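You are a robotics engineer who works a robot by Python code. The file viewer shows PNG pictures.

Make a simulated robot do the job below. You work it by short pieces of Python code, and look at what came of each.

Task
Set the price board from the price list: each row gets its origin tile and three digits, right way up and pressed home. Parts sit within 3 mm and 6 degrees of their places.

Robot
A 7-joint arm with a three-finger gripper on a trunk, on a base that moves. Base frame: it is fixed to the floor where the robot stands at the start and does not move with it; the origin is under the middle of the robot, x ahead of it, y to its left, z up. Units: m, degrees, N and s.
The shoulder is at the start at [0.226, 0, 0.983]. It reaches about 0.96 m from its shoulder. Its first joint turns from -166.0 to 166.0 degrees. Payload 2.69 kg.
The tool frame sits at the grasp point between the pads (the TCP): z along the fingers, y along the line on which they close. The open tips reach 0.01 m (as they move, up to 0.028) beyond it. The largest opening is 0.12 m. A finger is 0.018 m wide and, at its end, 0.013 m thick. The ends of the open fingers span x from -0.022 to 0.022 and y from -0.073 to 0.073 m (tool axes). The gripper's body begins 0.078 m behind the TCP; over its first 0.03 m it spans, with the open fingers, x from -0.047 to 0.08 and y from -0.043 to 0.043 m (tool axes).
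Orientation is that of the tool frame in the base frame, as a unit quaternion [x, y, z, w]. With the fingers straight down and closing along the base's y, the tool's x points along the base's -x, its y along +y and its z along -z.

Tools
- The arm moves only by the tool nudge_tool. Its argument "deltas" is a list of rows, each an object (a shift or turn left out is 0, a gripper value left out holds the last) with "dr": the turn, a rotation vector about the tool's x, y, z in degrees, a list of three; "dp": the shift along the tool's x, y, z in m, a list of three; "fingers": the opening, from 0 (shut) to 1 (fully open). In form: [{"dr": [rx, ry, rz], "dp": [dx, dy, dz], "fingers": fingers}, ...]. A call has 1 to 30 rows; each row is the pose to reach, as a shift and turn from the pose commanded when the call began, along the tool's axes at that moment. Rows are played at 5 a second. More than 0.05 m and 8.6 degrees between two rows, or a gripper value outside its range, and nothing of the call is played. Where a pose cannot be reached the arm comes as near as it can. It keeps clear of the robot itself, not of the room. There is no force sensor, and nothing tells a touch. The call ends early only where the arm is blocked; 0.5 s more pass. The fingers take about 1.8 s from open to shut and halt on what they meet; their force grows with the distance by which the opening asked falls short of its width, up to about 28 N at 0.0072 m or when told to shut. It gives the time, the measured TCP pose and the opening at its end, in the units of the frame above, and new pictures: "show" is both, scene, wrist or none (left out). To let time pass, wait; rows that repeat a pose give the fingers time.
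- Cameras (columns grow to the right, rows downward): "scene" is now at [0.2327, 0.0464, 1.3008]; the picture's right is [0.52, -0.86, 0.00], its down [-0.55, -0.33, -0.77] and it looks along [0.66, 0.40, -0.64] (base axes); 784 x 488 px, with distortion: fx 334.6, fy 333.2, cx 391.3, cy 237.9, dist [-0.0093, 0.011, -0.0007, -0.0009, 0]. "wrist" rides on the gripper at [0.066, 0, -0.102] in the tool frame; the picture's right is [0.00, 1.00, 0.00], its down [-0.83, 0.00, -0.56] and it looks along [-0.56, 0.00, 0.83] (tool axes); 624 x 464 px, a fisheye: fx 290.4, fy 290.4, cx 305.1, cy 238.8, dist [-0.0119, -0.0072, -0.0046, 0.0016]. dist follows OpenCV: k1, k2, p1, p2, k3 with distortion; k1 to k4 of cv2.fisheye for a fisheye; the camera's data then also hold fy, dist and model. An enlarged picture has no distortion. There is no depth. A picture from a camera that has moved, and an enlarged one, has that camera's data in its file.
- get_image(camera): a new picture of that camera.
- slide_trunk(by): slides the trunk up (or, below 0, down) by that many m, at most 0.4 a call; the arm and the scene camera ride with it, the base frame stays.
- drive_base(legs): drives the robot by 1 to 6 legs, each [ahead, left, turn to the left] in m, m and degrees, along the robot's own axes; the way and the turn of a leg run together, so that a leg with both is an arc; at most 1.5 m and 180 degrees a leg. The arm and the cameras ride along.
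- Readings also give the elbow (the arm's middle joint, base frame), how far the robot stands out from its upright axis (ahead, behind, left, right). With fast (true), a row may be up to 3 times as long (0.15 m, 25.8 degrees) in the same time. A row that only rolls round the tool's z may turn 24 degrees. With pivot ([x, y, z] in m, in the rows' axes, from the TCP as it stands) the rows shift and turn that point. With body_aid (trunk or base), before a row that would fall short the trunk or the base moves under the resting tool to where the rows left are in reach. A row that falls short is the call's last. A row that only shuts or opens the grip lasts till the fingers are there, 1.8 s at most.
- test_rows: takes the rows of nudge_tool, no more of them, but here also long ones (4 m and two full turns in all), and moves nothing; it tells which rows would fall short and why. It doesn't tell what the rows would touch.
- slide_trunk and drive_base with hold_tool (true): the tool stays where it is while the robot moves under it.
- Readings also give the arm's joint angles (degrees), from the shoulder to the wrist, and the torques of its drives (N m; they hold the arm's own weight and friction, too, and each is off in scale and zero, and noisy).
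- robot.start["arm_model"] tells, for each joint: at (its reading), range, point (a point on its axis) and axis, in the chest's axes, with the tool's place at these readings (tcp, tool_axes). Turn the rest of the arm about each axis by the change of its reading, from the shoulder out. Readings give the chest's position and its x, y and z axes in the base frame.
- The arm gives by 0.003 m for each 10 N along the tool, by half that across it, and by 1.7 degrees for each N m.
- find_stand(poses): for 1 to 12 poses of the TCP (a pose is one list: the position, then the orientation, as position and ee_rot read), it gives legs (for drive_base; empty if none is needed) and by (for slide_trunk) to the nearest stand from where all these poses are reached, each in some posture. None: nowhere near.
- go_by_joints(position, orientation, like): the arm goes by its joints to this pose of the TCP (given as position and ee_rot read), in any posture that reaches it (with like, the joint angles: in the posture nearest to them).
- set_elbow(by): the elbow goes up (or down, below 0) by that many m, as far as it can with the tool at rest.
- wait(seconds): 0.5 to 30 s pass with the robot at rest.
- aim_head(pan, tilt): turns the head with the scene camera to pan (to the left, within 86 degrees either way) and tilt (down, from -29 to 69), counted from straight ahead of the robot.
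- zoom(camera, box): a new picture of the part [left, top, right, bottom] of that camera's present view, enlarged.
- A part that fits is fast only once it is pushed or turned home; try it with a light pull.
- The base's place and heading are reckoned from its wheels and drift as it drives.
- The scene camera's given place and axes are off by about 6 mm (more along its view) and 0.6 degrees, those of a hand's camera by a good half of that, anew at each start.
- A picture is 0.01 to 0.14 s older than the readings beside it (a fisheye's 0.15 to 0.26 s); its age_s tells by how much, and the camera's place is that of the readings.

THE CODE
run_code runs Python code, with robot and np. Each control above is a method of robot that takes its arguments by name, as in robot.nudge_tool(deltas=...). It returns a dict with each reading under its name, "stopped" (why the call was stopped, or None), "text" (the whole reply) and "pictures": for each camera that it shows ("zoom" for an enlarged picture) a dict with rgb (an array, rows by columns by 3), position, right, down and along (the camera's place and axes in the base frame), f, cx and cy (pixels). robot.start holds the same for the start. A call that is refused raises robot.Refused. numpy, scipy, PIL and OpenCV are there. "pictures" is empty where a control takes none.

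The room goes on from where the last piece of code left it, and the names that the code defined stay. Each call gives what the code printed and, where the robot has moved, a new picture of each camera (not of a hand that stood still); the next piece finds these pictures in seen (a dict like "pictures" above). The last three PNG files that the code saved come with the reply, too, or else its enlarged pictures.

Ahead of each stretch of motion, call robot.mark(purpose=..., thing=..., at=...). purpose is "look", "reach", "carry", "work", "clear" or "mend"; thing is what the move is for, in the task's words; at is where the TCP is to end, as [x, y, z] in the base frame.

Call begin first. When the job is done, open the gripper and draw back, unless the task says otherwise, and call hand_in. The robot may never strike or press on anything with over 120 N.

Request:
begin()

```text
The code runs in /workdir/runs/start0.
t: 0.0
position: [0.3415, 0.2933, 1.018]
ee_rot: [0.0, 1.0, 0.001, 0.001]
finger_gap: 0.1201
joint angles: [-0.4, 110.6, -54.1, 121.0, 127.6, -106.9, 133.9]
joint torques: [-0.32, 10.85, 7.13, -3.44, -0.06, 0.17, -0.12]
elbow: [0.5585, 0.0311, 1.1276]
trunk travel left (down, up): [-0.56, 0.053]
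robot x, y, heading: [0.0016, 0.0028, 0.1]
stands out: [0.632, 0.306, 0.376, 0.306]
chest position: [0.1274, -0.0005, 0.9835]
chest axes: [[1.0, 0.0, 0.0], [0.0, 1.0, 0.0], [0.0, 0.0, 1.0]]
head pan, tilt: [31.2, 39.8]
at 0 s; pictures: scene, wrist
```

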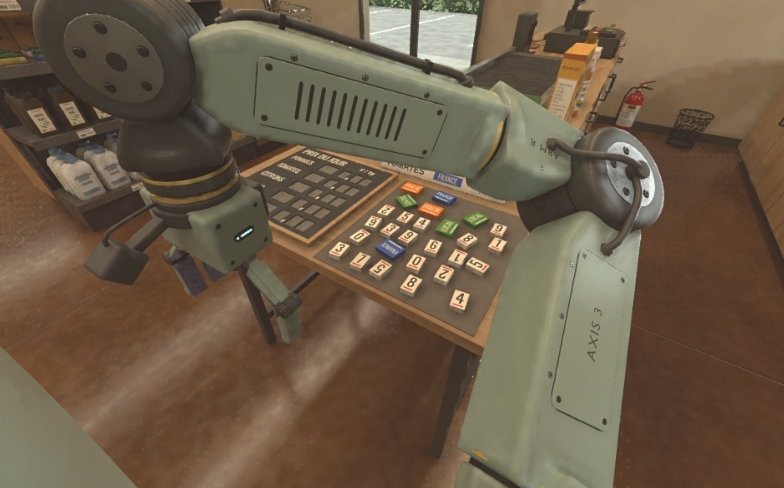

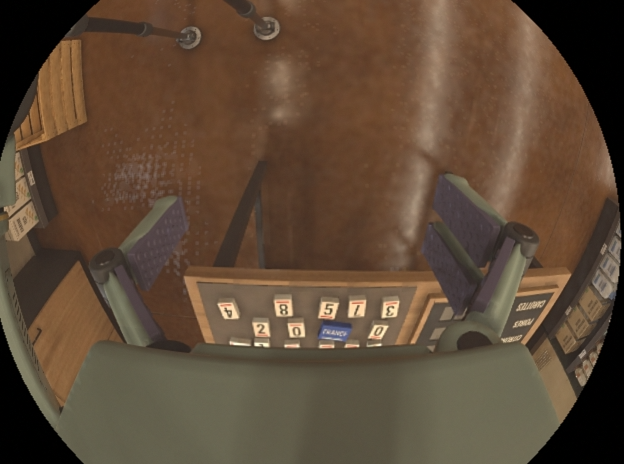

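```python
import json
print({k:(v if k!='pictures' else None) for k,v in robot.start.items()})
for c,p in robot.start['pictures'].items():
    print(c,{k:v for k,v in p.items() if k!='rgb'})
z1=robot.zoom(camera='scene',box=[230,130,410,260])
z2=robot.zoom(camera='scene',box=[310,160,530,340])
z3=robot.zoom(camera='scene',box=[370,140,510,210])
```

```text
{'stopped': None, 'text': 't: 0.0\nposition: [0.3415, 0.2933, 1.018]\nee_rot: [0.0, 1.0, 0.001, 0.001]\nfinger_gap: 0.1201\njoint angles: [-0.4, 110.6, -54.1, 121.0, 127.6, -106.9, 133.9]\njoint torques: [-0.32, 10.85, 7.13, -3.44, -0.06, 0.17, -0.12]\nelbow: [0.5585, 0.0311, 1.1276]\ntrunk travel left (down, up): [-0.56, 0.053]\nrobot x, y, heading: [0.0016, 0.0028, 0.1]\nstands out: [0.632, 0.306, 0.376, 0.306]\nchest position: [0.1274, -0.0005, 0.9835]\nchest axes: [[1.0, 0.0, 0.0], [0.0, 1.0, 0.0], [0.0, 0.0, 1.0]]\nhead pan, tilt: [31.2, 39.8]', 't': 0.0, 'position': [0.3415, 0.2933, 1.018], 'ee_rot': [0.0, 1.0, 0.001, 0.001], 'finger_gap': 0.1201, 'joint angles': [-0.4, 110.6, -54.1, 121.0, 127.6, -106.9, 133.9], 'joint torques': [-0.32, 10.85, 7.13, -3.44, -0.06, 0.17, -0.12], 'elbow': [0.5585, 0.0311, 1.1276], 'trunk travel left (down, up)': [-0.56, 0.053], 'robot x, y, heading': [0.0016, 0.0028, 0.1], 'stands out': [0.632, 0.306, 0.376, 0.306], 'chest position': [0.1274, -0.0005, 0.9835], 'chest axes': [[1.0, 0.0, 0.0], [0.0, 1.0, 0.0], [0.0, 0.0, 1.0]], 'head pan, tilt': [31.2, 39.8], 'pictures': None, 'arm_model': {'at': [-0.37, 110.6, -54.07, 120.99, 127.6, -106.9, 133.91], 'range': [[-164.0, 164.0], [-66.0, 124.0], [-147.0, 147.0], [2.0, 147.0], [-164.0, 164.0], [-115.0, 115.0], [-172.0, 172.0]], 'point': [[0.1, 0.0, 0.1], [0.1, 0.0, 0.0], [0.2011, 0.0007, 0.038], [0.4295, 0.0307, 0.146], [0.3776, 0.125,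 0.2], [0.2152, 0.2939, 0.271], [0.2152, 0.2939, 0.201]], 'axis': [[0.0, 0.0, -1.0], [0.0064, -1.0, 0.0], [0.936, 0.006, 0.3518], [-0.2811, -0.5886, 0.7579], [-0.6634, 0.6899, 0.2898], [0.7209, 0.693, 0.0006], [0.0011, -0.0003, -1.0]], 'slides': [False, False, False, False, False, False, False], 'tcp': [0.2154, 0.2938, 0.0356], 'tool_axes': [[-1.0, 0.0006, -0.0011], [0.0006, 1.0, -0.0003], [0.0011, -0.0003, -1.0]]}}
scene {'position': array([0.2327, 0.0464, 1.3008]), 'right': array([ 0.5179, -0.8554,  0.    ]), 'down': array([-0.5472, -0.3313, -0.7686]), 'along': array([ 0.6575,  0.3981, -0.6397]), 'f': 334.6, 'cx': 391.3, 'cy': 237.9, 'fy': 333.2, 'dist': array([-0.0093,  0.011 , -0.0007, -0.0009,  0.    ]), 'model': 'radial', 'age_s': 0.052}
wrist {'position': array([0.2758, 0.295 , 1.1204]), 'right': array([-3.5e-03,  1.0e+00, -2.0e-04]), 'down': array([0.8312, 0.003 , 0.5559]), 'along': array([ 0.5559,  0.0018, -0.8312]), 'f': 290.4, 'cx': 305.1, 'cy': 238.8, 'fy': 290.4, 'dist': array([-0.0119, -0.0072, -0.0046,  0.0016]), 'model': 'fisheye', 'age_s': 0.217}
at 0 s; pictures: 002_zoom.png, 003_zoom.png, 004_zoom.png
```

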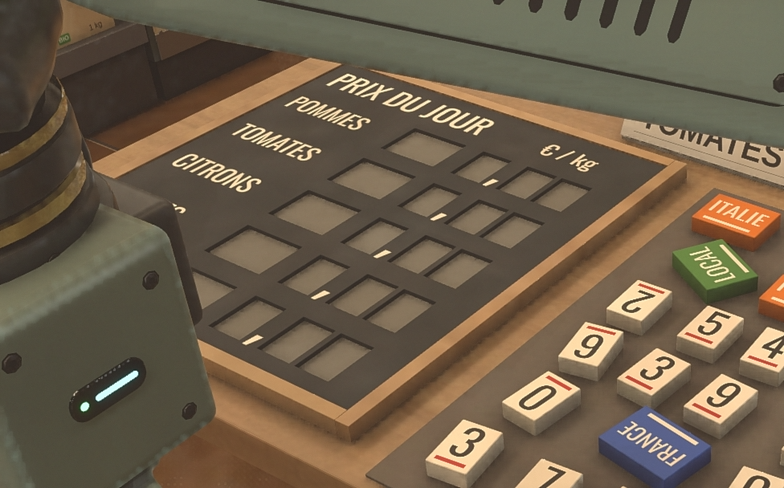

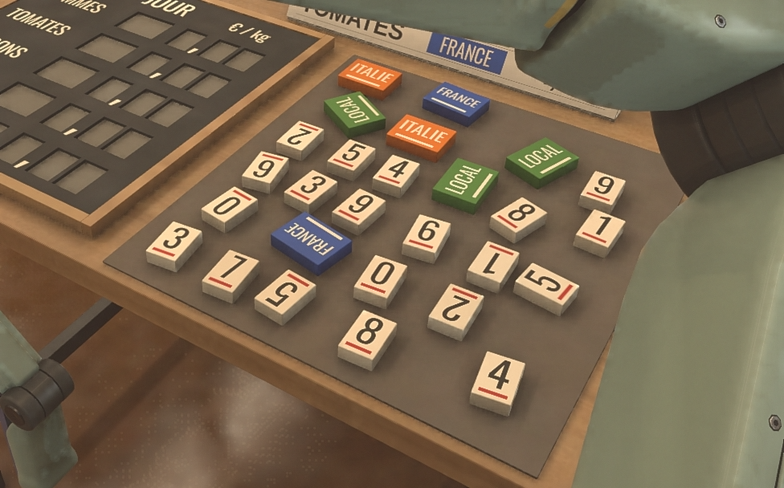

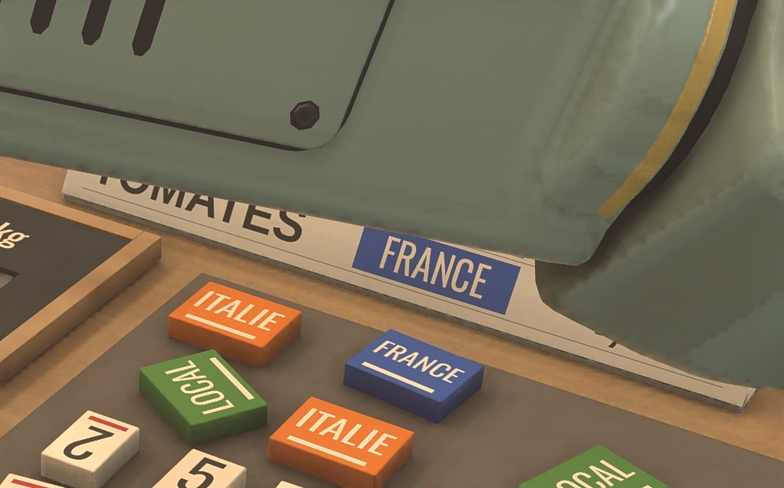

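```python
import cv2
from scipy.spatial.transform import Rotation as Rot
from PIL import Image
np.set_printoptions(precision=4,suppress=True,linewidth=160)
def camR(p): return np.array([p['right'],p['down'],p['along']],float).T
def Kof(p): return np.array([[p['f'],0,p['cx']],[0,p.get('fy',p['f']),p['cy']],[0,0,1.]])
def rays_cam(p,uv):
    uv=np.array(uv,float).reshape(-1,1,2)
    m=p.get('model')
    if m=='fisheye': n=cv2.fisheye.undistortPoints(uv,Kof(p),np.array(p['dist'],float).reshape(4,1))
    elif p.get('dist') is not None: n=cv2.undistortPoints(uv,Kof(p),np.array(p['dist'],float))
    else: n=cv2.undistortPoints(uv,Kof(p),None)
    n=n.reshape(-1,2); d=np.c_[n,np.ones(len(n))]
    return d/np.linalg.norm(d,axis=1)[:,None]
def rays(p,uv): return rays_cam(p,uv)@camR(p).T
def onz(p,uv,z):
    d=rays(p,uv); o=np.array(p['position'],float)
    return o+d*((z-o[2])/d[:,2])[:,None]
def proj(p,X):
    X=np.array(X,float).reshape(-1,3)
    c=(X-np.array(p['position']))@camR(p)
    m=p.get('model')
    if m=='fisheye':
        r=np.hypot(c[:,0],c[:,1]); th=np.arctan2(r,c[:,2]); k=p['dist']
        td=th*(1+k[0]*th**2+k[1]*th**4+k[2]*th**6+k[3]*th**8)
        s=td/np.maximum(r,1e-12)
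        return np.c_[p['f']*c[:,0]*s+p['cx'],p.get('fy',p['f'])*c[:,1]*s+p['cy']]
    d=p.get('dist'); d=np.zeros(5) if d is None else np.array(d,float)
    return cv2.projectPoints(c,np.zeros(3),np.zeros(3),Kof(p),d)[0].reshape(-1,2)
def tri(obs):
    A=np.zeros((3,3));b=np.zeros(3)
    for p,uv in obs:
        d=rays(p,uv)[0];M=np.eye(3)-np.outer(d,d);A+=M;b+=M@np.array(p['position'])
    X=np.linalg.solve(A,b)
    return X,[np.linalg.norm(np.cross(X-p['position'],rays(p,uv)[0])) for p,uv in obs]
S0=robot.start['pictures']['scene'];W0=robot.start['pictures']['wrist']
print(z2['pictures']['zoom'].keys(), {k:v for k,v in z2['pictures']['zoom'].items() if k!='rgb'})
for n,a,b in [('4',(459,298),(228,309)),('8',(411,283),(283,307)),('5',(381,268),(328,308)),('3',(340,248),(390,307)),('FR',(390,247),(335,330))]:
    print(n,tri([(S0,a),(W0,b)]))
zw=robot.zoom(camera='wrist',box=[170,240,580,370])
```

```text
dict_keys(['position', 'right', 'down', 'along', 'f', 'cx', 'cy', 'age_s', 'rgb']) {'position': array([0.2327, 0.0464, 1.3008]), 'right': array([ 0.5179, -0.8554,  0.    ]), 'down': array([-0.5472, -0.3313, -0.7686]), 'along': array([ 0.6575,  0.3981, -0.6397]), 'f': 901.7, 'cx': 314.0, 'cy': 211.1, 'age_s': 0.052}
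4 (array([0.6752, 0.1556, 0.7706]), [np.float64(0.0074631139649209005), np.float64(0.00746272718067655)])
8 (array([0.663 , 0.2587, 0.7706]), [np.float64(0.005999114506852813), np.float64(0.005998738164645478)])
5 (array([0.6732, 0.3404, 0.7638]), [np.float64(0.006444172022564498), np.float64(0.006443801508873892)])
3 (array([0.6805, 0.4614, 0.7609]), [np.float64(0.008030203439028672), np.float64(0.00802985761409752)])
FR (array([0.7448, 0.3598, 0.7617]), [np.float64(0.008301228799035458), np.float64(0.008300802180536573)])
at 0 s; pictures: 005_zoom.png
```

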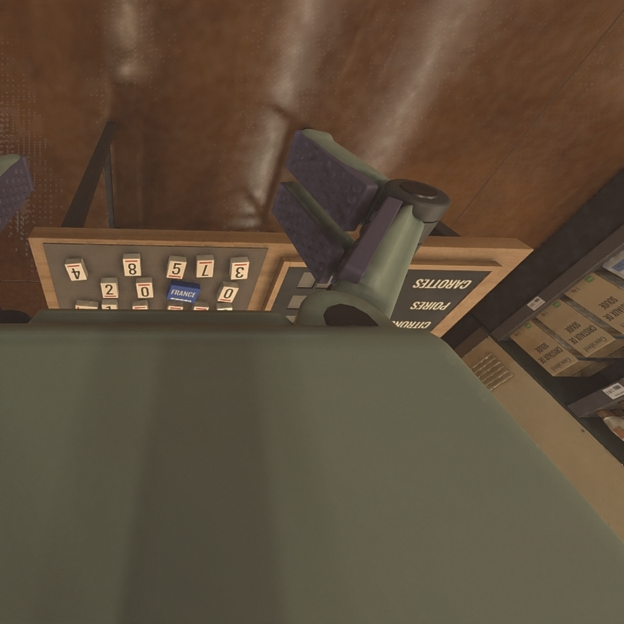

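```python
Z1=z1['pictures']['zoom'];Z2=z2['pictures']['zoom'];Z3=z3['pictures']['zoom']
print('pockets')
for n,uv in [('r1o',(425,147)),('r1d1',(483,168)),('r1d2',(528,184)),('r1d3',(562,194)),('r2o',(372,178)),('r3o',(315,212)),('r4o',(253,250)),('r5d1',(245,320)),('r5d2',(297,342)),('r5d3',(337,358)),('frame fr',(350,425)),('frame br',(686,168)),('frame bl',(310,58))]:
    print(n,onz(Z1,uv,0.762))
print('mat',onz(Z2,[(103,262),(540,478),(352,54)],0.75))
print('tile 4',onz(Z2,[(486,350),(525,358),(511,403),(471,394)],0.765))
print('tile IT',onz(Z3,[(309,397),(414,431),(377,467),(269,429)],0.765))
print('list',onz(Z3,[(62,197),(745,410)],0.75))
AM=robot.start['arm_model']
def fk(q,chest=np.array([0.1274,-0.0005,0.9835]),CA=np.eye(3)):
    R=np.eye(3);t=np.zeros(3);pts=[]
    for i in range(7):
        p=np.array(AM['point'][i]);a=np.array(AM['axis'][i]);a=a/np.linalg.norm(a)
        pts.append(R@p+t)
        Ri=Rot.from_rotvec(a*np.radians(q[i]-AM['at'][i])).as_matrix()
        t=R@(p-Ri@p)+t;R=R@Ri
    tcp=R@np.array(AM['tcp'])+t;T=R@np.array(AM['tool_axes']).T
    return chest+CA@tcp,CA@T,chest+np.array(pts)@CA.T
print(fk(AM['at']))
print(fk([0,90,0,0,0,0,0]))
```

```text
pockets
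r1o [[0.9873 0.7477 0.762 ]]
r1d1 [[0.9838 0.68   0.762 ]]
r1d2 [[0.9816 0.6302 0.762 ]]
r1d3 [[0.9828 0.5958 0.762 ]]
r2o [[0.9203 0.7512 0.762 ]]
r3o [[0.853  0.7539 0.762 ]]
r4o [[0.7845 0.7556 0.762 ]]
r5d1 [[0.7129 0.6916 0.762 ]]
r5d2 [[0.7128 0.64   0.762 ]]
r5d3 [[0.7135 0.6026 0.762 ]]
frame fr [[0.6633 0.5454 0.762 ]]
frame br [[1.0755 0.5286 0.762 ]]
frame bl [[1.0732 0.9669 0.762 ]]
mat [[0.6402 0.5137 0.75  ]
 [0.6299 0.1008 0.75  ]
 [1.0763 0.5035 0.75  ]]
tile 4 [[0.7076 0.1764 0.765 ]
 [0.7157 0.1472 0.765 ]
 [0.6691 0.1403 0.765 ]
 [0.6615 0.1689 0.765 ]]
tile IT [[0.972  0.3797 0.765 ]
 [0.9718 0.3209 0.765 ]
 [0.9342 0.3236 0.765 ]
 [0.9357 0.3839 0.765 ]]
list [[1.1127 0.6203 0.75  ]
 [1.0999 0.1884 0.75  ]]
(array([0.3428, 0.2933, 1.0191]), array([[-1.    ,  0.0006,  0.0011],
       [ 0.0006,  1.    , -0.0003],
       [-0.0011, -0.0003, -1.    ]]), array([[ 0.2274, -0.0005,  1.0835],
       [ 0.2274, -0.0005,  0.9835],
       [ 0.3285,  0.0002,  1.0215],
       [ 0.5569,  0.0302,  1.1295],
       [ 0.505 ,  0.1245,  1.1835],
       [ 0.3426,  0.2934,  1.2545],
       [ 0.3426,  0.2934,  1.1845]]))
(array([ 1.1827, -0.0005,  0.9835]), array([[-0.0001,  0.0001,  1.    ],
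       [-0.0001,  1.    , -0.0001],
       [-1.    , -0.0001, -0.0001]]), array([[ 0.2274, -0.0005,  1.0835],
       [ 0.2274, -0.0005,  0.9835],
       [ 0.3354, -0.0005,  0.9835],
       [ 0.5874, -0.0005,  1.0187],
       [ 0.7025, -0.0005,  0.9834],
       [ 0.9473, -0.0005,  0.9835],
       [ 1.0173, -0.0005,  0.9835]]))
at 0 s; pictures: none, as the robot has not moved
```

```python
T0={'ITa':(369,73),'FRa':(455,101),'LOa':(354,111),'ITb':(421,134),'LOb':(465,182),'LOc':(541,159),'FRb':(311,239),
'2a':(299,137),'5a':(351,156),'4a':(395,173),'6a':(265,169),'3a':(310,187),'9a':(358,208),'0a':(229,206),'3b':(174,242),'6b':(426,234),'8a':(518,217),'9b':(602,187),'1a':(599,230),'1b':(492,262),'5b':(546,286),'0b':(380,278),'2b':(455,310),'7a':(230,273),'5c':(285,294),'8b':(367,336),'4b':(497,380)}
P0={k:onz(Z2,v,0.765)[0] for k,v in T0.items()}
for k,v in P0.items(): print(k,v)
def Rtool(az):
    a=np.radians(az);x=np.array([np.cos(a),np.sin(a),0]);z=np.array([0,0,-1.]);return np.array([x,np.cross(z,x),z]).T
def quat(az): return Rot.from_matrix(Rtool(az)).as_quat().tolist()
poses=[[0.99,0.75,0.78]+quat(270),[0.71,0.76,0.78]+quat(270),[0.71,0.6,0.78]+quat(270),[0.68,0.46,0.78]+quat(270),[0.68,0.16,0.78]+quat(270),[0.93,0.15,0.78]+quat(270),[1.02,0.33,0.78]+quat(270),[0.99,0.75,0.86]+quat(270),[0.68,0.40,0.86]+quat(270)]
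print(robot.find_stand(poses=poses)['text'])
for sx,sy in [(0.38,0.47),(0.39,0.5),(0.40,0.47),(0.38,0.52)]:
    d=[np.hypot(v[0]-sx,v[1]-sy) for v in P0.values()]
    print(sx,sy,min(d),max(d),np.hypot(0.99-sx,0.75-sy))
```

```text
ITa [1.0261 0.4536 0.765 ]
FRa [1.0232 0.3456 0.765 ]
LOa [0.9491 0.43   0.765 ]
ITb [0.9475 0.3497 0.765 ]
LOb [0.8966 0.2778 0.765 ]
LOc [0.9703 0.2281 0.765 ]
FRb [0.7486 0.3619 0.765 ]
2a [0.8775 0.4549 0.765 ]
5a [0.8765 0.3928 0.765 ]
4a [0.8743 0.3422 0.765 ]
6a [0.8138 0.4546 0.765 ]
3a [0.8123 0.4019 0.765 ]
9a [0.8085 0.3471 0.765 ]
0a [0.7486 0.4517 0.765 ]
3b [0.6819 0.4644 0.765 ]
6b [0.8081 0.2768 0.765 ]
8a [0.8735 0.2146 0.765 ]
9b [0.9575 0.1621 0.765 ]
1a [0.8942 0.1451 0.765 ]
1b [0.8044 0.2115 0.765 ]
5b [0.8003 0.161  0.765 ]
0b [0.7363 0.2855 0.765 ]
2b [0.7348 0.2151 0.765 ]
7a [0.6751 0.3985 0.765 ]
5c [0.6781 0.3444 0.765 ]
8b [0.6723 0.2632 0.765 ]
4b [0.684  0.1575 0.765 ]
legs: [[0.3, 0.525, 0.0]]
by: -0.2
0.38 0.47 0.30191178061649776 0.6550936025822699 0.6711929677819933
0.39 0.5 0.2940268526230221 0.6604449820347724 0.65
0.4 0.47 0.2819155149567318 0.6368407546566683 0.6530696746902278
0.38 0.52 0.3069437614185025 0.679375993999049 0.6519202405202649
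at 0 s; pictures: scene, wrist
```

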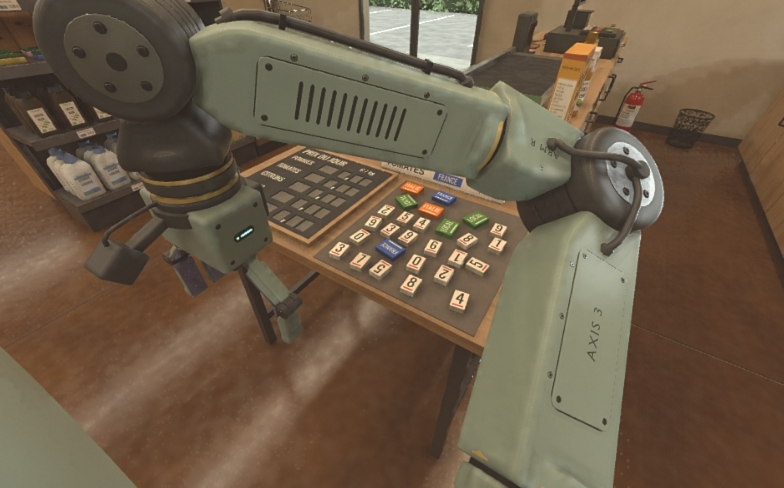

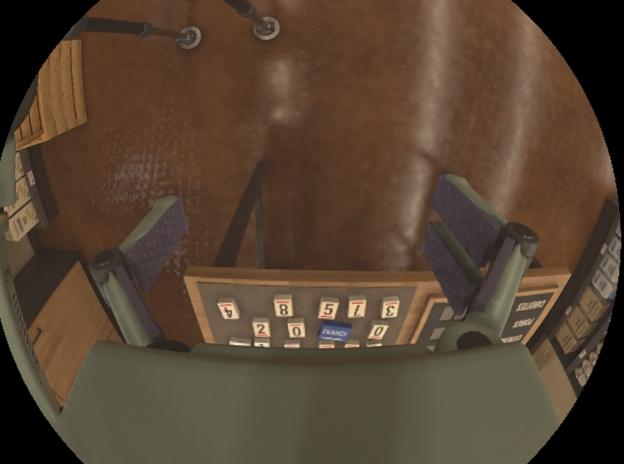

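```python
robot.mark(purpose='reach',thing='price board and its tiles',at=[0.505,0.77,1.018])
r=robot.drive_base(legs=[[0.165,0.477,0]])
print(r['text'])
r=robot.aim_head(pan=0,tilt=45)
print(r['text'])
```

```text
t: 4.2
position: [0.5021, 0.7796, 1.0174]
ee_rot: [-0.002, 1.0, -0.001, 0.0]
finger_gap: 0.1201
joint angles: [-0.4, 110.6, -54.1, 121.0, 127.6, -106.9, 133.9]
joint torques: [-0.18, 10.86, 7.19, -3.38, -0.07, 0.19, -0.13]
elbow: [0.7168, 0.5186, 1.1293]
trunk travel left (down, up): [-0.56, 0.053]
robot x, y, heading: [0.1654, 0.4838, -0.0]
stands out: [0.632, 0.306, 0.376, 0.306]
chest position: [0.2873, 0.4839, 0.9826]
chest axes: [[1.0, 0.0044, -0.0002], [-0.0044, 1.0, -0.0004], [0.0002, 0.0004, 1.0]]
head pan, tilt: [31.2, 39.8]
t: 5.5
position: [0.502, 0.7791, 1.0175]
ee_rot: [-0.002, 1.0, 0.0, 0.001]
finger_gap: 0.1201
joint angles: [-0.4, 110.6, -54.1, 121.0, 127.6, -106.9, 133.9]
joint torques: [-0.4, 10.91, 7.05, -3.44, -0.06, 0.19, -0.12]
elbow: [0.7168, 0.5186, 1.1293]
trunk travel left (down, up): [-0.56, 0.053]
robot x, y, heading: [0.1653, 0.4836, 0.1]
stands out: [0.632, 0.306, 0.376, 0.306]
chest position: [0.2871, 0.4834, 0.9827]
chest axes: [[1.0, 0.0044, 0.0], [-0.0044, 1.0, 0.0], [0.0, 0.0, 1.0]]
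head pan, tilt: [0.1, 45.0]
at 6 s; pictures: scene, wrist
```

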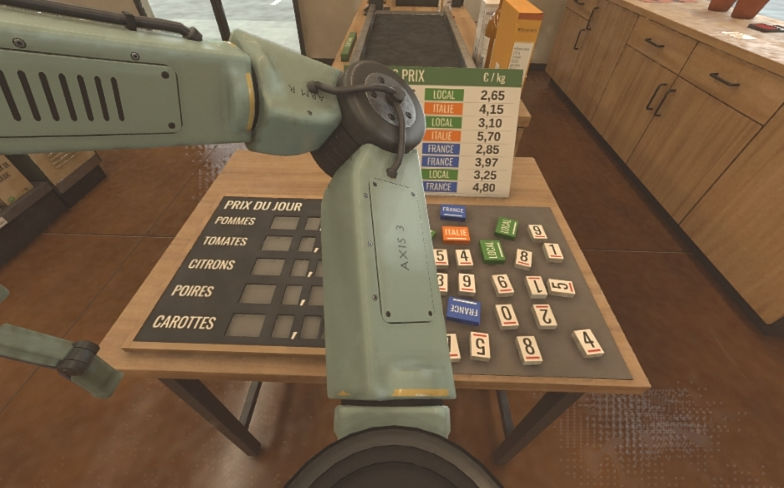

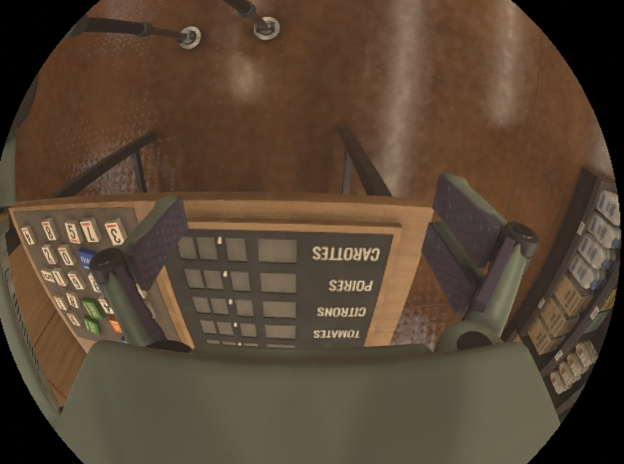

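```python
from scipy.interpolate import PchipInterpolator
S1=seen['scene'];W1=seen['wrist']
LOG=[]
ST={'r':r}
def pose_of(r): return np.array(r['position'],float),Rot.from_quat(r['ee_rot']).as_matrix()
def az_of(R): return np.degrees(np.arctan2(R[1,0],R[0,0]))%360
ST['p'],ST['R']=pose_of(r); ST['az']=180.0; ST['f']=1.0
def make_rows(wps,step=0.04,dang=8.0,ease=True,minrows=2):
    # wps: list of (pos, az, fingers); smooth curve from the commanded pose
    p0,R0=ST['p'],ST['R']
    P=np.array([np.r_[p0,ST['az'],ST['f']]]+[np.r_[w[0],w[1],w[2]] for w in wps])
    seg=np.maximum(np.maximum(np.linalg.norm(np.diff(P[:,:3],axis=0),axis=1)/step,np.abs(np.diff(P[:,3]))/dang),0.6)
    s=np.r_[0,np.cumsum(seg)]
    f=PchipInterpolator(s,P,axis=0) if len(P)>2 else (lambda u:P[0]+np.outer(np.atleast_1d(u)/s[-1],P[1]-P[0]))
    Rerr=Rot.from_matrix(R0@Rtool(ST['az']).T).as_rotvec()
    n=max(minrows,int(np.ceil(s[-1])))
    while True:
        w=np.ones(n)
        if ease and n>=4: w[0]=0.55;w[-1]=0.45
        u=np.cumsum(w)/w.sum()*s[-1]
        Q=f(u)
        d=np.diff(np.vstack([P[0],Q]),axis=0)
        if np.linalg.norm(d[:,:3],axis=1).max()<=min(0.049,step*1.2) and np.abs(d[:,3]).max()<=8.4: break
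        n+=1
    out=[]
    for i,q in enumerate(Q):
        Rq=Rot.from_rotvec(Rerr*(1-(i+1)/n)).as_matrix()@Rtool(q[3])
        out.append((q[:3],Rq,q[3],float(np.clip(q[4],0,1))))
    return out
def to_deltas(path):
    p0,R0=ST['p'],ST['R']
    return [{'dp':(R0.T@(p-p0)).tolist(),'dr':Rot.from_matrix(R0.T@R).as_rotvec(degrees=True).tolist(),'fingers':f} for p,R,a,f in path]
def play(path,show='wrist',quiet=False):
    while path:
        part,path=path[:30],path[30:]
        kw={'show':show} if (show and not path) else {}
        r=robot.nudge_tool(deltas=to_deltas(part),**kw)
        ST['p'],ST['R'],ST['az'],ST['f']=part[-1]; ST['p']=np.array(ST['p']); ST['r']=r
        pm,Rm=pose_of(r)
        e=Rot.from_matrix(Rm@ST['R'].T).as_rotvec(degrees=True)
        LOG.append((r['t'],ST['p'].copy(),ST['az'],ST['f'],{k:v for k,v in r.items() if k not in('pictures','text')}))
        if not quiet: print('t',r['t'],'pos',pm,'err mm',np.round((pm-ST['p'])*1000,1),'rot',np.round(e,2),'gap',r['finger_gap'],'q',r['joint angles'],'stop',r['stopped'])
        if r['stopped']:
            print(r['text']); ST['p'],ST['R']=pm,Rm
            ST['az']=ST['az']+((az_of(Rm)-ST['az']+180)%360-180)
            raise RuntimeError('stopped')
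    return r
path=make_rows([((0.68,0.72,0.985),222,0.75),((0.80,0.56,0.93),270,0.5)])
print(len(path))
print(robot.test_rows(deltas=to_deltas(path))['text'])
path2=path+[(np.array([0.74,0.2,0.92]),Rtool(270),270,0.5)]
print(robot.test_rows(deltas=to_deltas(path2))['text'])
```

```text
12
every row is in reach
every row is in reach
at 6 s; pictures: scene, wrist
```

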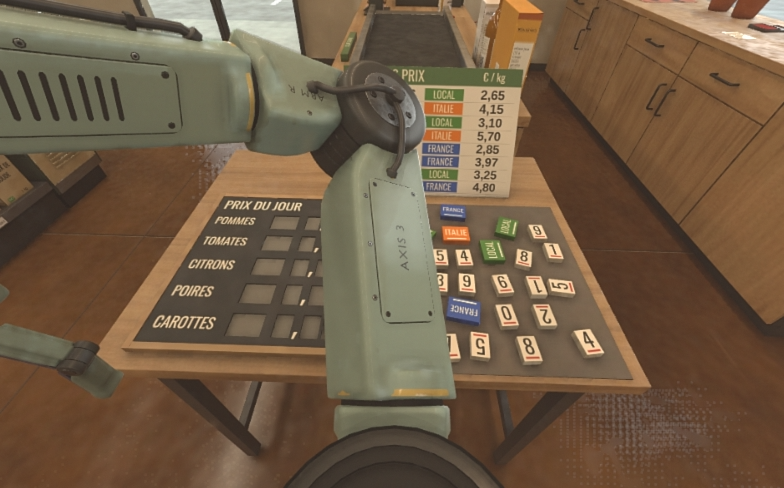

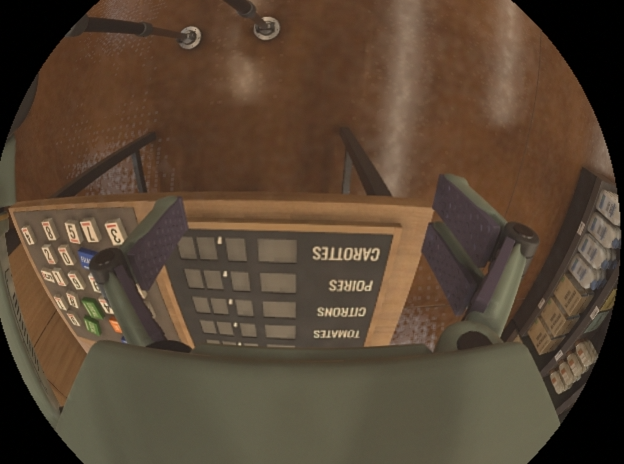

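```python
def zm(cam,box): return robot.zoom(camera=cam,box=[int(b) for b in box])['pictures']['zoom']
V={}
V['A']={'r':ST['r'],'w':W1,'z':[zm('wrist',[170,220,310,360]),zm('wrist',[10,195,150,335]),zm('wrist',[80,180,220,320]),zm('wrist',[405,165,555,315])],'sz':[zm('scene',[380,60,540,205])]}
robot.mark(purpose='look',thing='price board pockets, on the way to the tiles',at=[0.80,0.56,0.93])
r=play(path,show='both')
V['B']={'r':r,'w':r['pictures']['wrist'],'s':r['pictures']['scene']}
print(r['text'])
```

```text
t 8.4 pos [0.8    0.5576 0.932 ] err mm [ 0.  -2.4  2. ] rot [0.   0.16 0.  ] gap 0.0597 q [49.4, 104.8, -71.2, 112.6, 111.5, -100.9, -22.0] stop None
t: 8.4
position: [0.8, 0.5576, 0.932]
ee_rot: [0.707, -0.707, -0.001, 0.001]
finger_gap: 0.0597
joint angles: [49.4, 104.8, -71.2, 112.6, 111.5, -100.9, -22.0]
joint torques: [-0.74, 14.03, 8.95, -1.36, -0.07, 0.02, -0.09]
elbow: [0.6405, 0.2466, 1.0865]
joints allow a turn about the tool's z of: [200.0, -150.0]
trunk travel left (down, up): [-0.56, 0.053]
robot x, y, heading: [0.1653, 0.4836, 0.1]
stands out: [0.689, 0.306, 0.306, 0.306]
chest position: [0.2866, 0.4845, 0.9831]
chest axes: [[1.0, 0.0044, 0.0001], [-0.0044, 1.0, -0.0001], [-0.0001, 0.0001, 1.0]]
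head pan, tilt: [0.0, 45.0]
at 8 s; pictures: scene, wrist, 016_zoom.png, 017_zoom.png, 018_zoom.png
```

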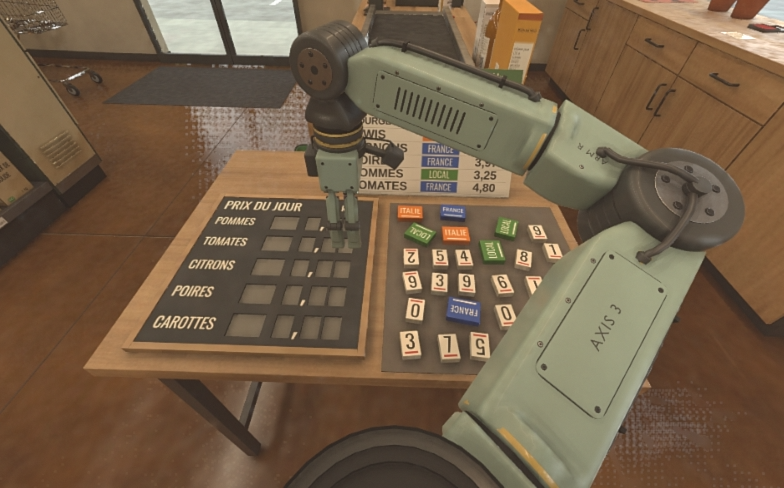

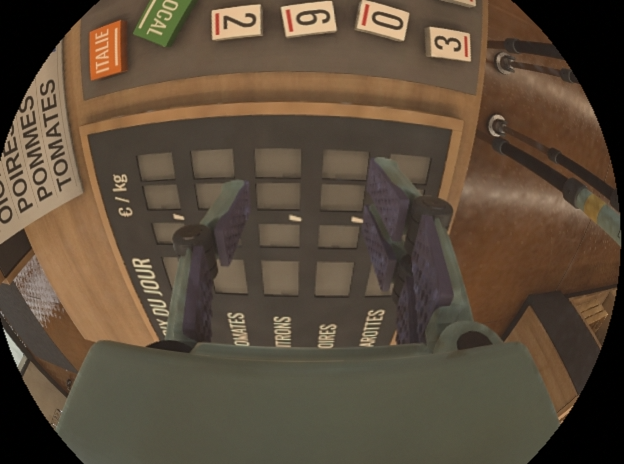

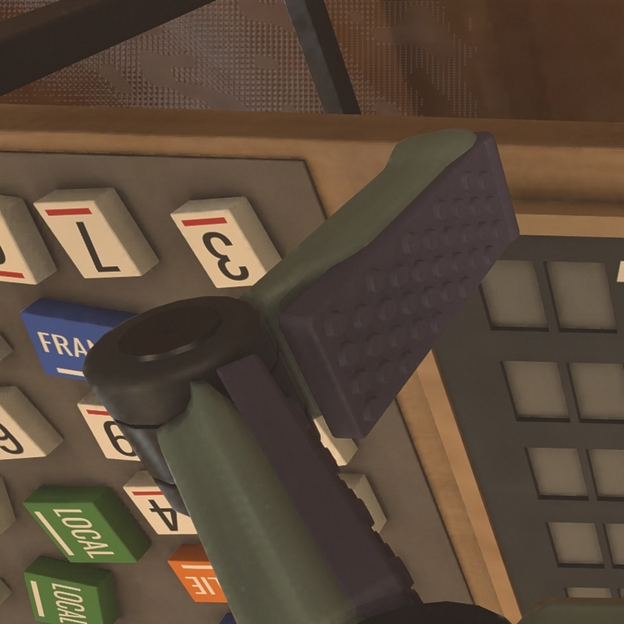

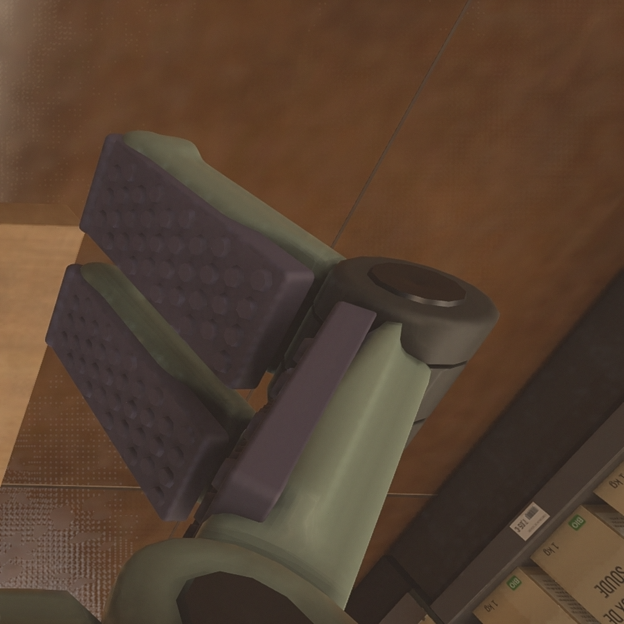

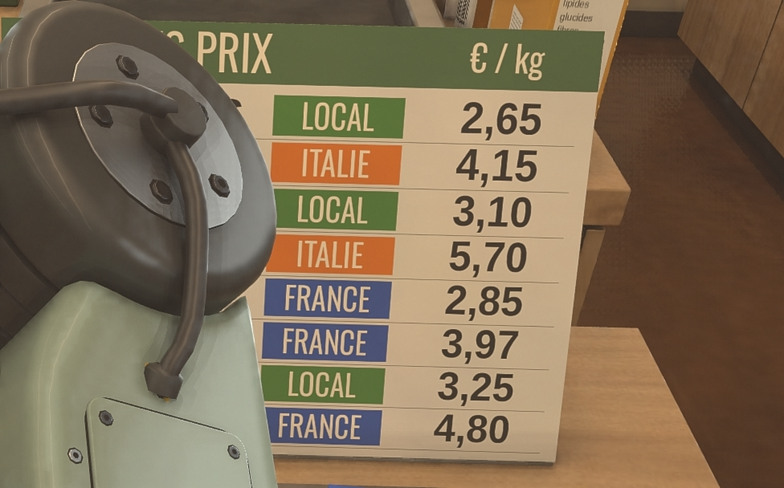

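```python
def save(name,img): Image.fromarray(np.ascontiguousarray(img).astype(np.uint8)).save(name)
V['B']['z']=[zm('wrist',b) for b in ([125,130,265,270],[215,135,385,305],[320,130,460,270],[200,0,340,90],[340,0,480,90],[70,0,210,110],[240,135,344,239])]
V['B']['sz']=[zm('scene',b) for b in ([340,105,520,200],[210,195,380,350],[385,195,565,370],[300,170,400,260])]
save('a.png',V['B']['sz'][0]['rgb']);save('b.png',V['B']['z'][1]['rgb']);save('c.png',V['B']['z'][0]['rgb'])
for z in V['B']['z']: print({k:v for k,v in z.items() if k!='rgb'},z['rgb'].shape)
print({k:v for k,v in V['B']['w'].items() if k!='rgb'})
print({k:v for k,v in seen['wrist'].items() if k!='rgb'})
r2=robot.get_image(camera='wrist');print(r2['text']);print({k:v for k,v in r2['pictures']['wrist'].items() if k!='rgb'})
```

```text
{'position': array([0.7994, 0.4933, 1.0329]), 'right': array([-1.    , -0.0048,  0.006 ]), 'down': array([-0.0006,  0.8314,  0.5557]), 'along': array([-0.0077,  0.5557, -0.8313]), 'f': 993.5, 'cx': 762.5, 'cy': 480.1, 'age_s': 0.219} (624, 624, 3)
{'position': array([0.7994, 0.4933, 1.0329]), 'right': array([-1.    , -0.0048,  0.006 ]), 'down': array([-0.0006,  0.8314,  0.5557]), 'along': array([-0.0077,  0.5557, -0.8313]), 'f': 985.5, 'cx': 331.9, 'cy': 384.7, 'age_s': 0.219} (624, 624, 3)
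{'position': array([0.7994, 0.4933, 1.0329]), 'right': array([-1.    , -0.0048,  0.006 ]), 'down': array([-0.0006,  0.8314,  0.5557]), 'along': array([-0.0077,  0.5557, -0.8313]), 'f': 1078.4, 'cx': -56.0, 'cy': 485.8, 'age_s': 0.219} (624, 624, 3)
{'position': array([0.7994, 0.4933, 1.0329]), 'right': array([-1.    , -0.0048,  0.006 ]), 'down': array([-0.0006,  0.8314,  0.5557]), 'along': array([-0.0077,  0.5557, -0.8313]), 'f': 911.7, 'cx': 476.0, 'cy': 1111.9, 'age_s': 0.219} (624, 624, 3)
{'position': array([0.7994, 0.4933, 1.0329]), 'right': array([-1.    , -0.0048,  0.006 ]), 'down': array([-0.0006,  0.8314,  0.5557]), 'along': array([-0.0077,  0.5557, -0.8313]), 'f': 703.2, 'cx': -93.8, 'cy': 1001.5, 'age_s': 0.219} (624, 624, 3)
{'position': array([0.7994, 0.4933, 1.0329]), 'right': array([-1.    , -0.0048,  0.006 ]), 'down': array([-0.0006,  0.8314,  0.5557]), 'along': array([-0.0077,  0.5557, -0.8313]), 'f': 351.1, 'cx': 752.9, 'cy': 752.9, 'age_s': 0.219} (624, 624, 3)
{'position': array([0.7994, 0.4933, 1.0329]), 'right': array([-1.    , -0.0048,  0.006 ]), 'down': array([-0.0006,  0.8314,  0.5557]), 'along': array([-0.0077,  0.5557, -0.8313]), 'f': 1632.6, 'cx': 391.8, 'cy': 622.4, 'age_s': 0.219} (624, 624, 3)
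{'position': array([0.7994, 0.4933, 1.0329]), 'right': array([-1.    , -0.0048,  0.006 ]), 'down': array([-0.0006,  0.8314,  0.5557]), 'along': array([-0.0077,  0.5557, -0.8313]), 'f': 290.4, 'cx': 305.1, 'cy': 238.8, 'fy': 290.4, 'dist': array([-0.0119, -0.0072, -0.0046,  0.0016]), 'model': 'fisheye', 'age_s': 0.219}
{'position': array([0.7994, 0.4933, 1.0329]), 'right': array([-1.    , -0.0048,  0.006 ]), 'down': array([-0.0006,  0.8314,  0.5557]), 'along': array([-0.0077,  0.5557, -0.8313]), 'f': 290.4, 'cx': 305.1, 'cy': 238.8, 'fy': 290.4, 'dist': array([-0.0119, -0.0072, -0.0046,  0.0016]), 'model': 'fisheye', 'age_s': 0.219}
taken
{'position': array([0.7994, 0.4933, 1.0329]), 'right': array([-1.    , -0.0048,  0.006 ]), 'down': array([-0.0006,  0.8314,  0.5557]), 'along': array([-0.0077,  0.5557, -0.8313]), 'f': 290.4, 'cx': 305.1, 'cy': 238.8, 'fy': 290.4, 'dist': array([-0.0119, -0.0072, -0.0046,  0.0016]), 'model': 'fisheye', 'age_s': 0.219}
at 8 s; pictures: a.png, b.png, c.png
```

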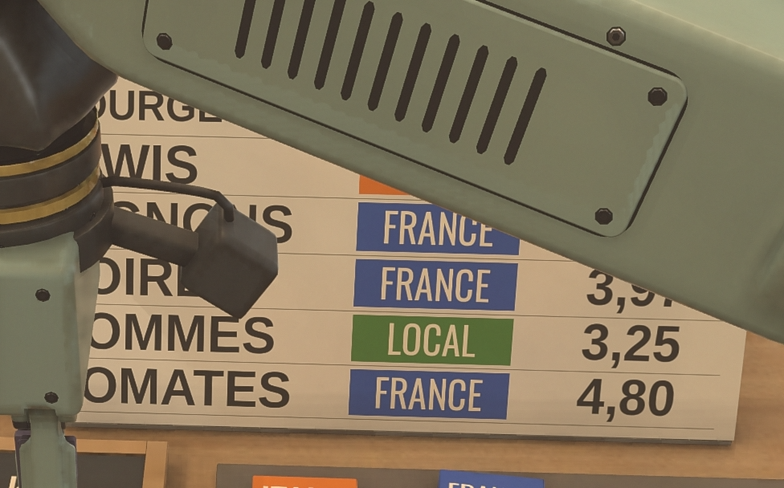

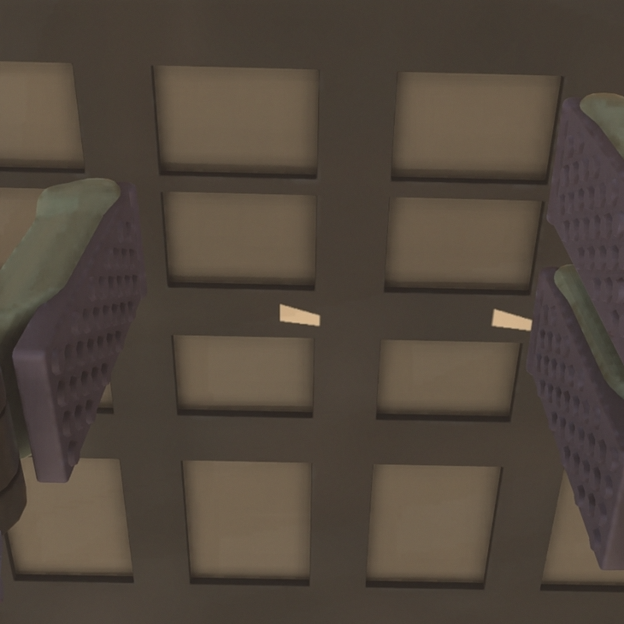

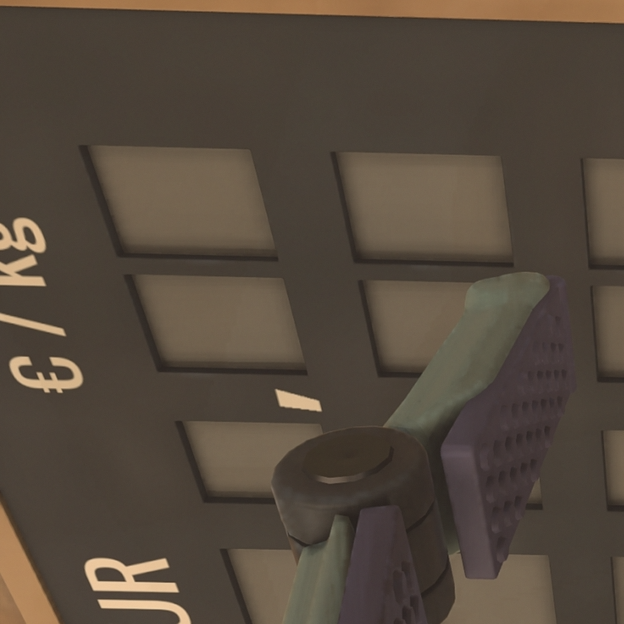

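```python
save('a.png',V['A']['z'][0]['rgb']);save('b.png',V['B']['z'][3]['rgb']);save('c.png',V['B']['z'][6]['rgb'])
print({k:v for k,v in V['A']['w'].items() if k!='rgb'})
for z in V['A']['z'][:1]: print({k:v for k,v in z.items() if k!='rgb'})
```

```text
{'position': array([0.4358, 0.7792, 1.119 ]), 'right': array([-0.008 ,  1.    , -0.0012]), 'down': array([0.8308, 0.0073, 0.5565]), 'along': array([ 0.5565,  0.0035, -0.8309]), 'f': 290.4, 'cx': 305.1, 'cy': 238.8, 'fy': 290.4, 'dist': array([-0.0119, -0.0072, -0.0046,  0.0016]), 'model': 'fisheye', 'age_s': 0.233}
{'position': array([0.4358, 0.7792, 1.119 ]), 'right': array([-0.008 ,  1.    , -0.0012]), 'down': array([0.8308, 0.0073, 0.5565]), 'along': array([ 0.5565,  0.0035, -0.8309]), 'f': 1114.9, 'cx': 603.7, 'cy': 80.2, 'age_s': 0.233}
at 8 s; pictures: a.png, b.png, c.png
```

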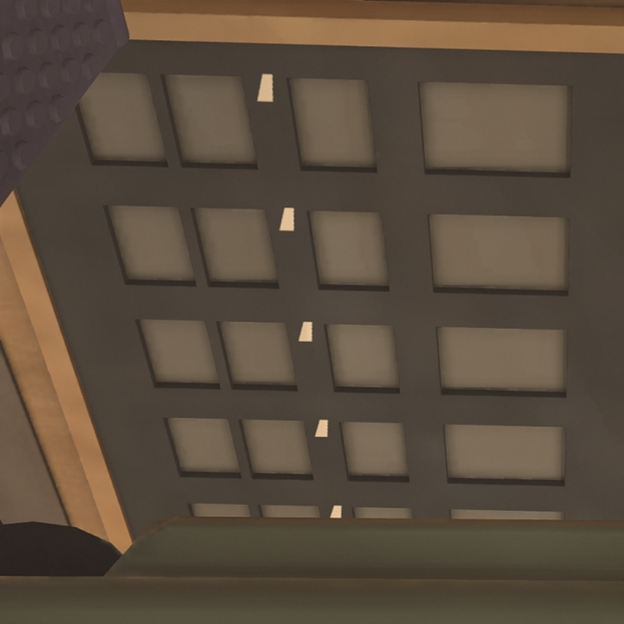

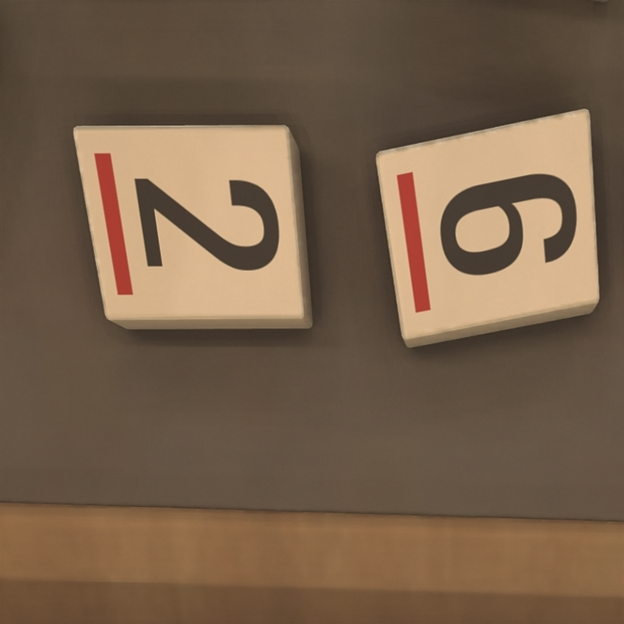

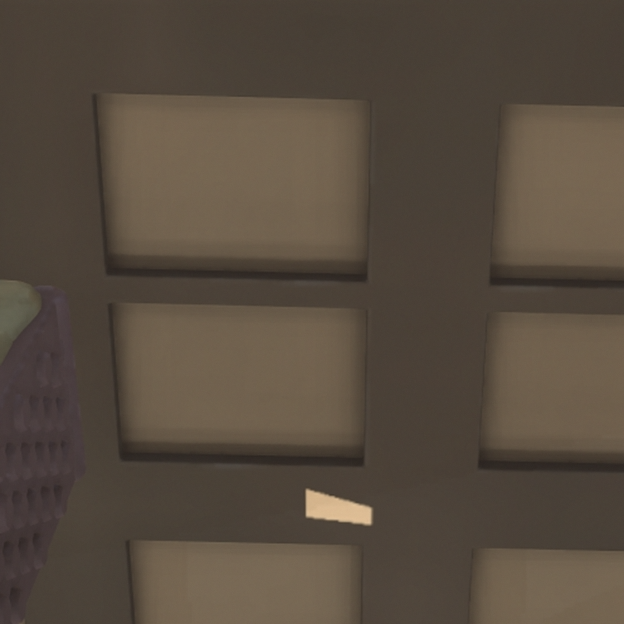

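```python
save('a.png',V['B']['sz'][1]['rgb']);save('b.png',V['B']['sz'][2]['rgb']);save('c.png',V['B']['sz'][3]['rgb'])
for z in V['B']['sz']: print({k:v for k,v in z.items() if k!='rgb'})
```

```text
{'position': array([0.403 , 0.4848, 1.2936]), 'right': array([ 0.0053, -1.    ,  0.0001]), 'down': array([-0.7069, -0.0038, -0.7073]), 'along': array([ 0.7073,  0.0036, -0.7069]), 'f': 1454.1, 'cx': 222.9, 'cy': 617.1, 'age_s': 0.054}
{'position': array([0.403 , 0.4848, 1.2936]), 'right': array([ 0.0053, -1.    ,  0.0001]), 'down': array([-0.7069, -0.0038, -0.7073]), 'along': array([ 0.7073,  0.0036, -0.7069]), 'f': 1047.8, 'cx': 693.6, 'cy': 134.9, 'age_s': 0.054}
{'position': array([0.403 , 0.4848, 1.2936]), 'right': array([ 0.0053, -1.    ,  0.0001]), 'down': array([-0.7069, -0.0038, -0.7073]), 'along': array([ 0.7073,  0.0036, -0.7069]), 'f': 926.9, 'cx': 159.0, 'cy': 119.3, 'age_s': 0.054}
{'position': array([0.403 , 0.4848, 1.2936]), 'right': array([ 0.0053, -1.    ,  0.0001]), 'down': array([-0.7069, -0.0038, -0.7073]), 'along': array([ 0.7073,  0.0036, -0.7069]), 'f': 1807.5, 'cx': 615.1, 'cy': 368.4, 'age_s': 0.054}
at 8 s; pictures: a.png, b.png, c.png
```

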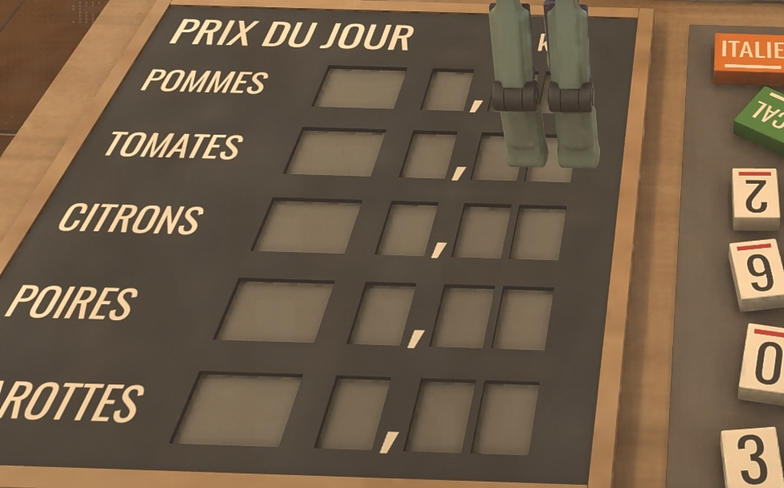

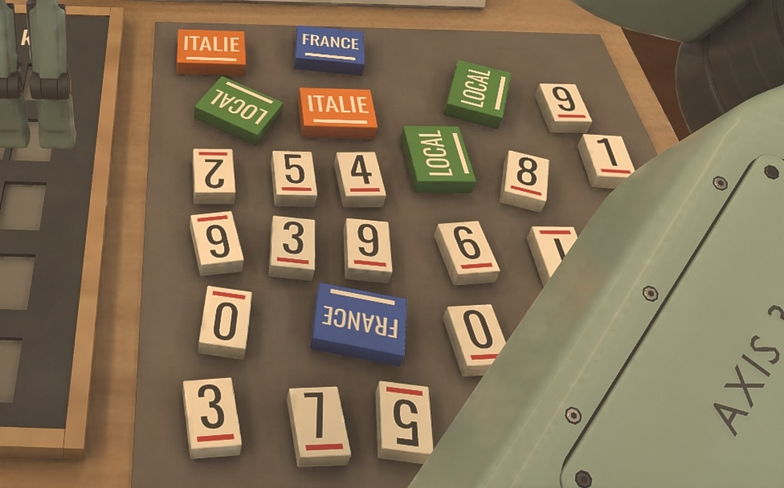

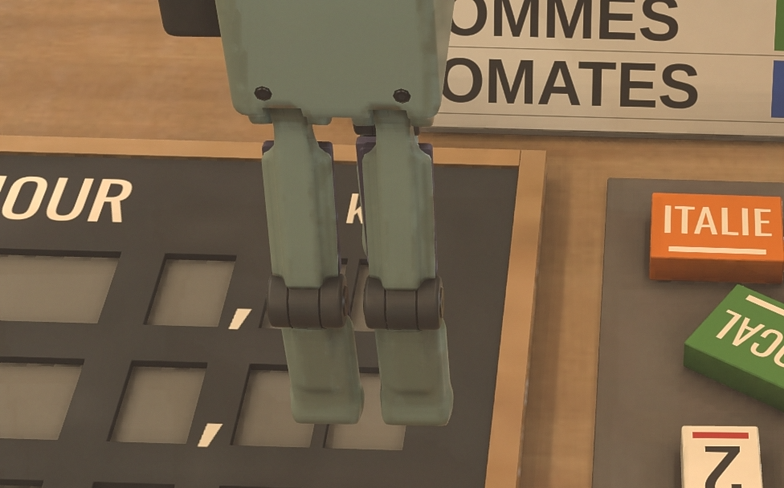

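```python
A0=V['A']['z'][0];B1=V['B']['z'][1];SB=V['B']['sz'][1]
cs=[((428,214),(503,467),(321,343)),((570,218),(485,589),(213,341)),((568,294),(366,586),(238,278)),((434,289),(374,463),(335,281))]
for a,b,s in cs:
    print(tri([(A0,a),(B1,b)])[0],np.round(tri([(A0,a),(B1,b)])[1],4),tri([(SB,s),(B1,b)])[0],np.round(tri([(SB,s),(B1,b)])[1],4))
for z in (0.765,0.77):
  print(z,onz(B1,[(152,65),(320,69),(316,178),(160,174),(397,72),(161,192),(173,335),(181,460),(190,584)],z))
B3=V['B']['z'][3];ST2=V['B']['sz'][2]
for b,s in [((73,127),(233,148)),((106,318),(192,148)),((304,318),(193,192)),((289,125),(235,192))]:
    print(tri([(B3,b),(ST2,s)]))
```

```text
[0.7384 0.7075 0.7658] [0.0015 0.0015] [0.7419 0.6977 0.7817] [0.0036 0.0036]
[0.7394 0.7663 0.7662] [0.0016 0.0016] [0.7427 0.7595 0.7789] [0.0059 0.0059]
[0.7843 0.7653 0.7652] [0.0012 0.0012] [0.7866 0.7582 0.7795] [0.0066 0.0066]
[0.7829 0.7066 0.7643] [0.0012 0.0012] [0.7848 0.6988 0.7812] [0.0056 0.0056]
0.765 [[0.8457 0.5692 0.765 ]
 [0.8006 0.5701 0.765 ]
 [0.8018 0.6011 0.765 ]
 [0.8464 0.6    0.765 ]
 [0.7798 0.5709 0.765 ]
 [0.8466 0.6055 0.765 ]
 [0.8472 0.6535 0.765 ]
 [0.8487 0.7036 0.765 ]
 [0.8501 0.763  0.765 ]]
0.77 [[0.8448 0.5678 0.77  ]
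 [0.8006 0.5687 0.77  ]
 [0.8018 0.5991 0.77  ]
 [0.8455 0.598  0.77  ]
 [0.7802 0.5694 0.77  ]
 [0.8457 0.6034 0.77  ]
 [0.8463 0.6505 0.77  ]
 [0.8478 0.6997 0.77  ]
 [0.8491 0.7579 0.77  ]]
(array([0.8724, 0.4345, 0.7938]), [np.float64(0.0020783202507632086), np.float64(0.0020786234347958633)])
(array([0.871 , 0.4631, 0.7961]), [np.float64(0.000266542067127138), np.float64(0.0002681905743383914)])
(array([0.8326, 0.4627, 0.7914]), [np.float64(0.00012506962663353218), np.float64(0.00012788150144347286)])
(array([0.8331, 0.434 , 0.7904]), [np.float64(0.0011950720261823457), np.float64(0.0011953823183653773)])
at 8 s; pictures: none, as the robot has not moved
```

```python
def enh(img,g=0.6,lo=20,hi=150):
    x=np.clip((img.astype(float)-lo)/(hi-lo),0,1)**g
    return (x*255).astype(np.uint8)
def crop(img,box,s=3,grid=20,e=True):
    x0,y0,x1,y1=box
    c=cv2.resize((enh(img,0.8) if e else img)[y0:y1,x0:x1],None,fx=s,fy=s,interpolation=cv2.INTER_CUBIC)
    c=np.ascontiguousarray(c)
    for x in range((x0//grid+1)*grid,x1,grid):
        X=int((x-x0+0.5)*s);cv2.line(c,(X,0),(X,8),(255,255,0),1);cv2.putText(c,str(x),(X-12,20),0,0.35,(255,255,0),1)
    for y in range((y0//grid+1)*grid,y1,grid):
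        Y=int((y-y0+0.5)*s);cv2.line(c,(0,Y),(8,Y),(255,255,0),1);cv2.putText(c,str(y),(10,Y+4),0,0.35,(255,255,0),1)
    return c
V['B']['f']=[zm('wrist',[170,170,274,274]),zm('wrist',[345,150,449,254]),zm('wrist',[345,200,449,304])]
save('a.png',enh(V['B']['f'][0]['rgb'],0.8));save('b.png',enh(V['B']['f'][1]['rgb'],0.8));save('c.png',enh(V['B']['f'][2]['rgb'],0.8))
```

```text
at 8 s; pictures: a.png, b.png, c.png
```

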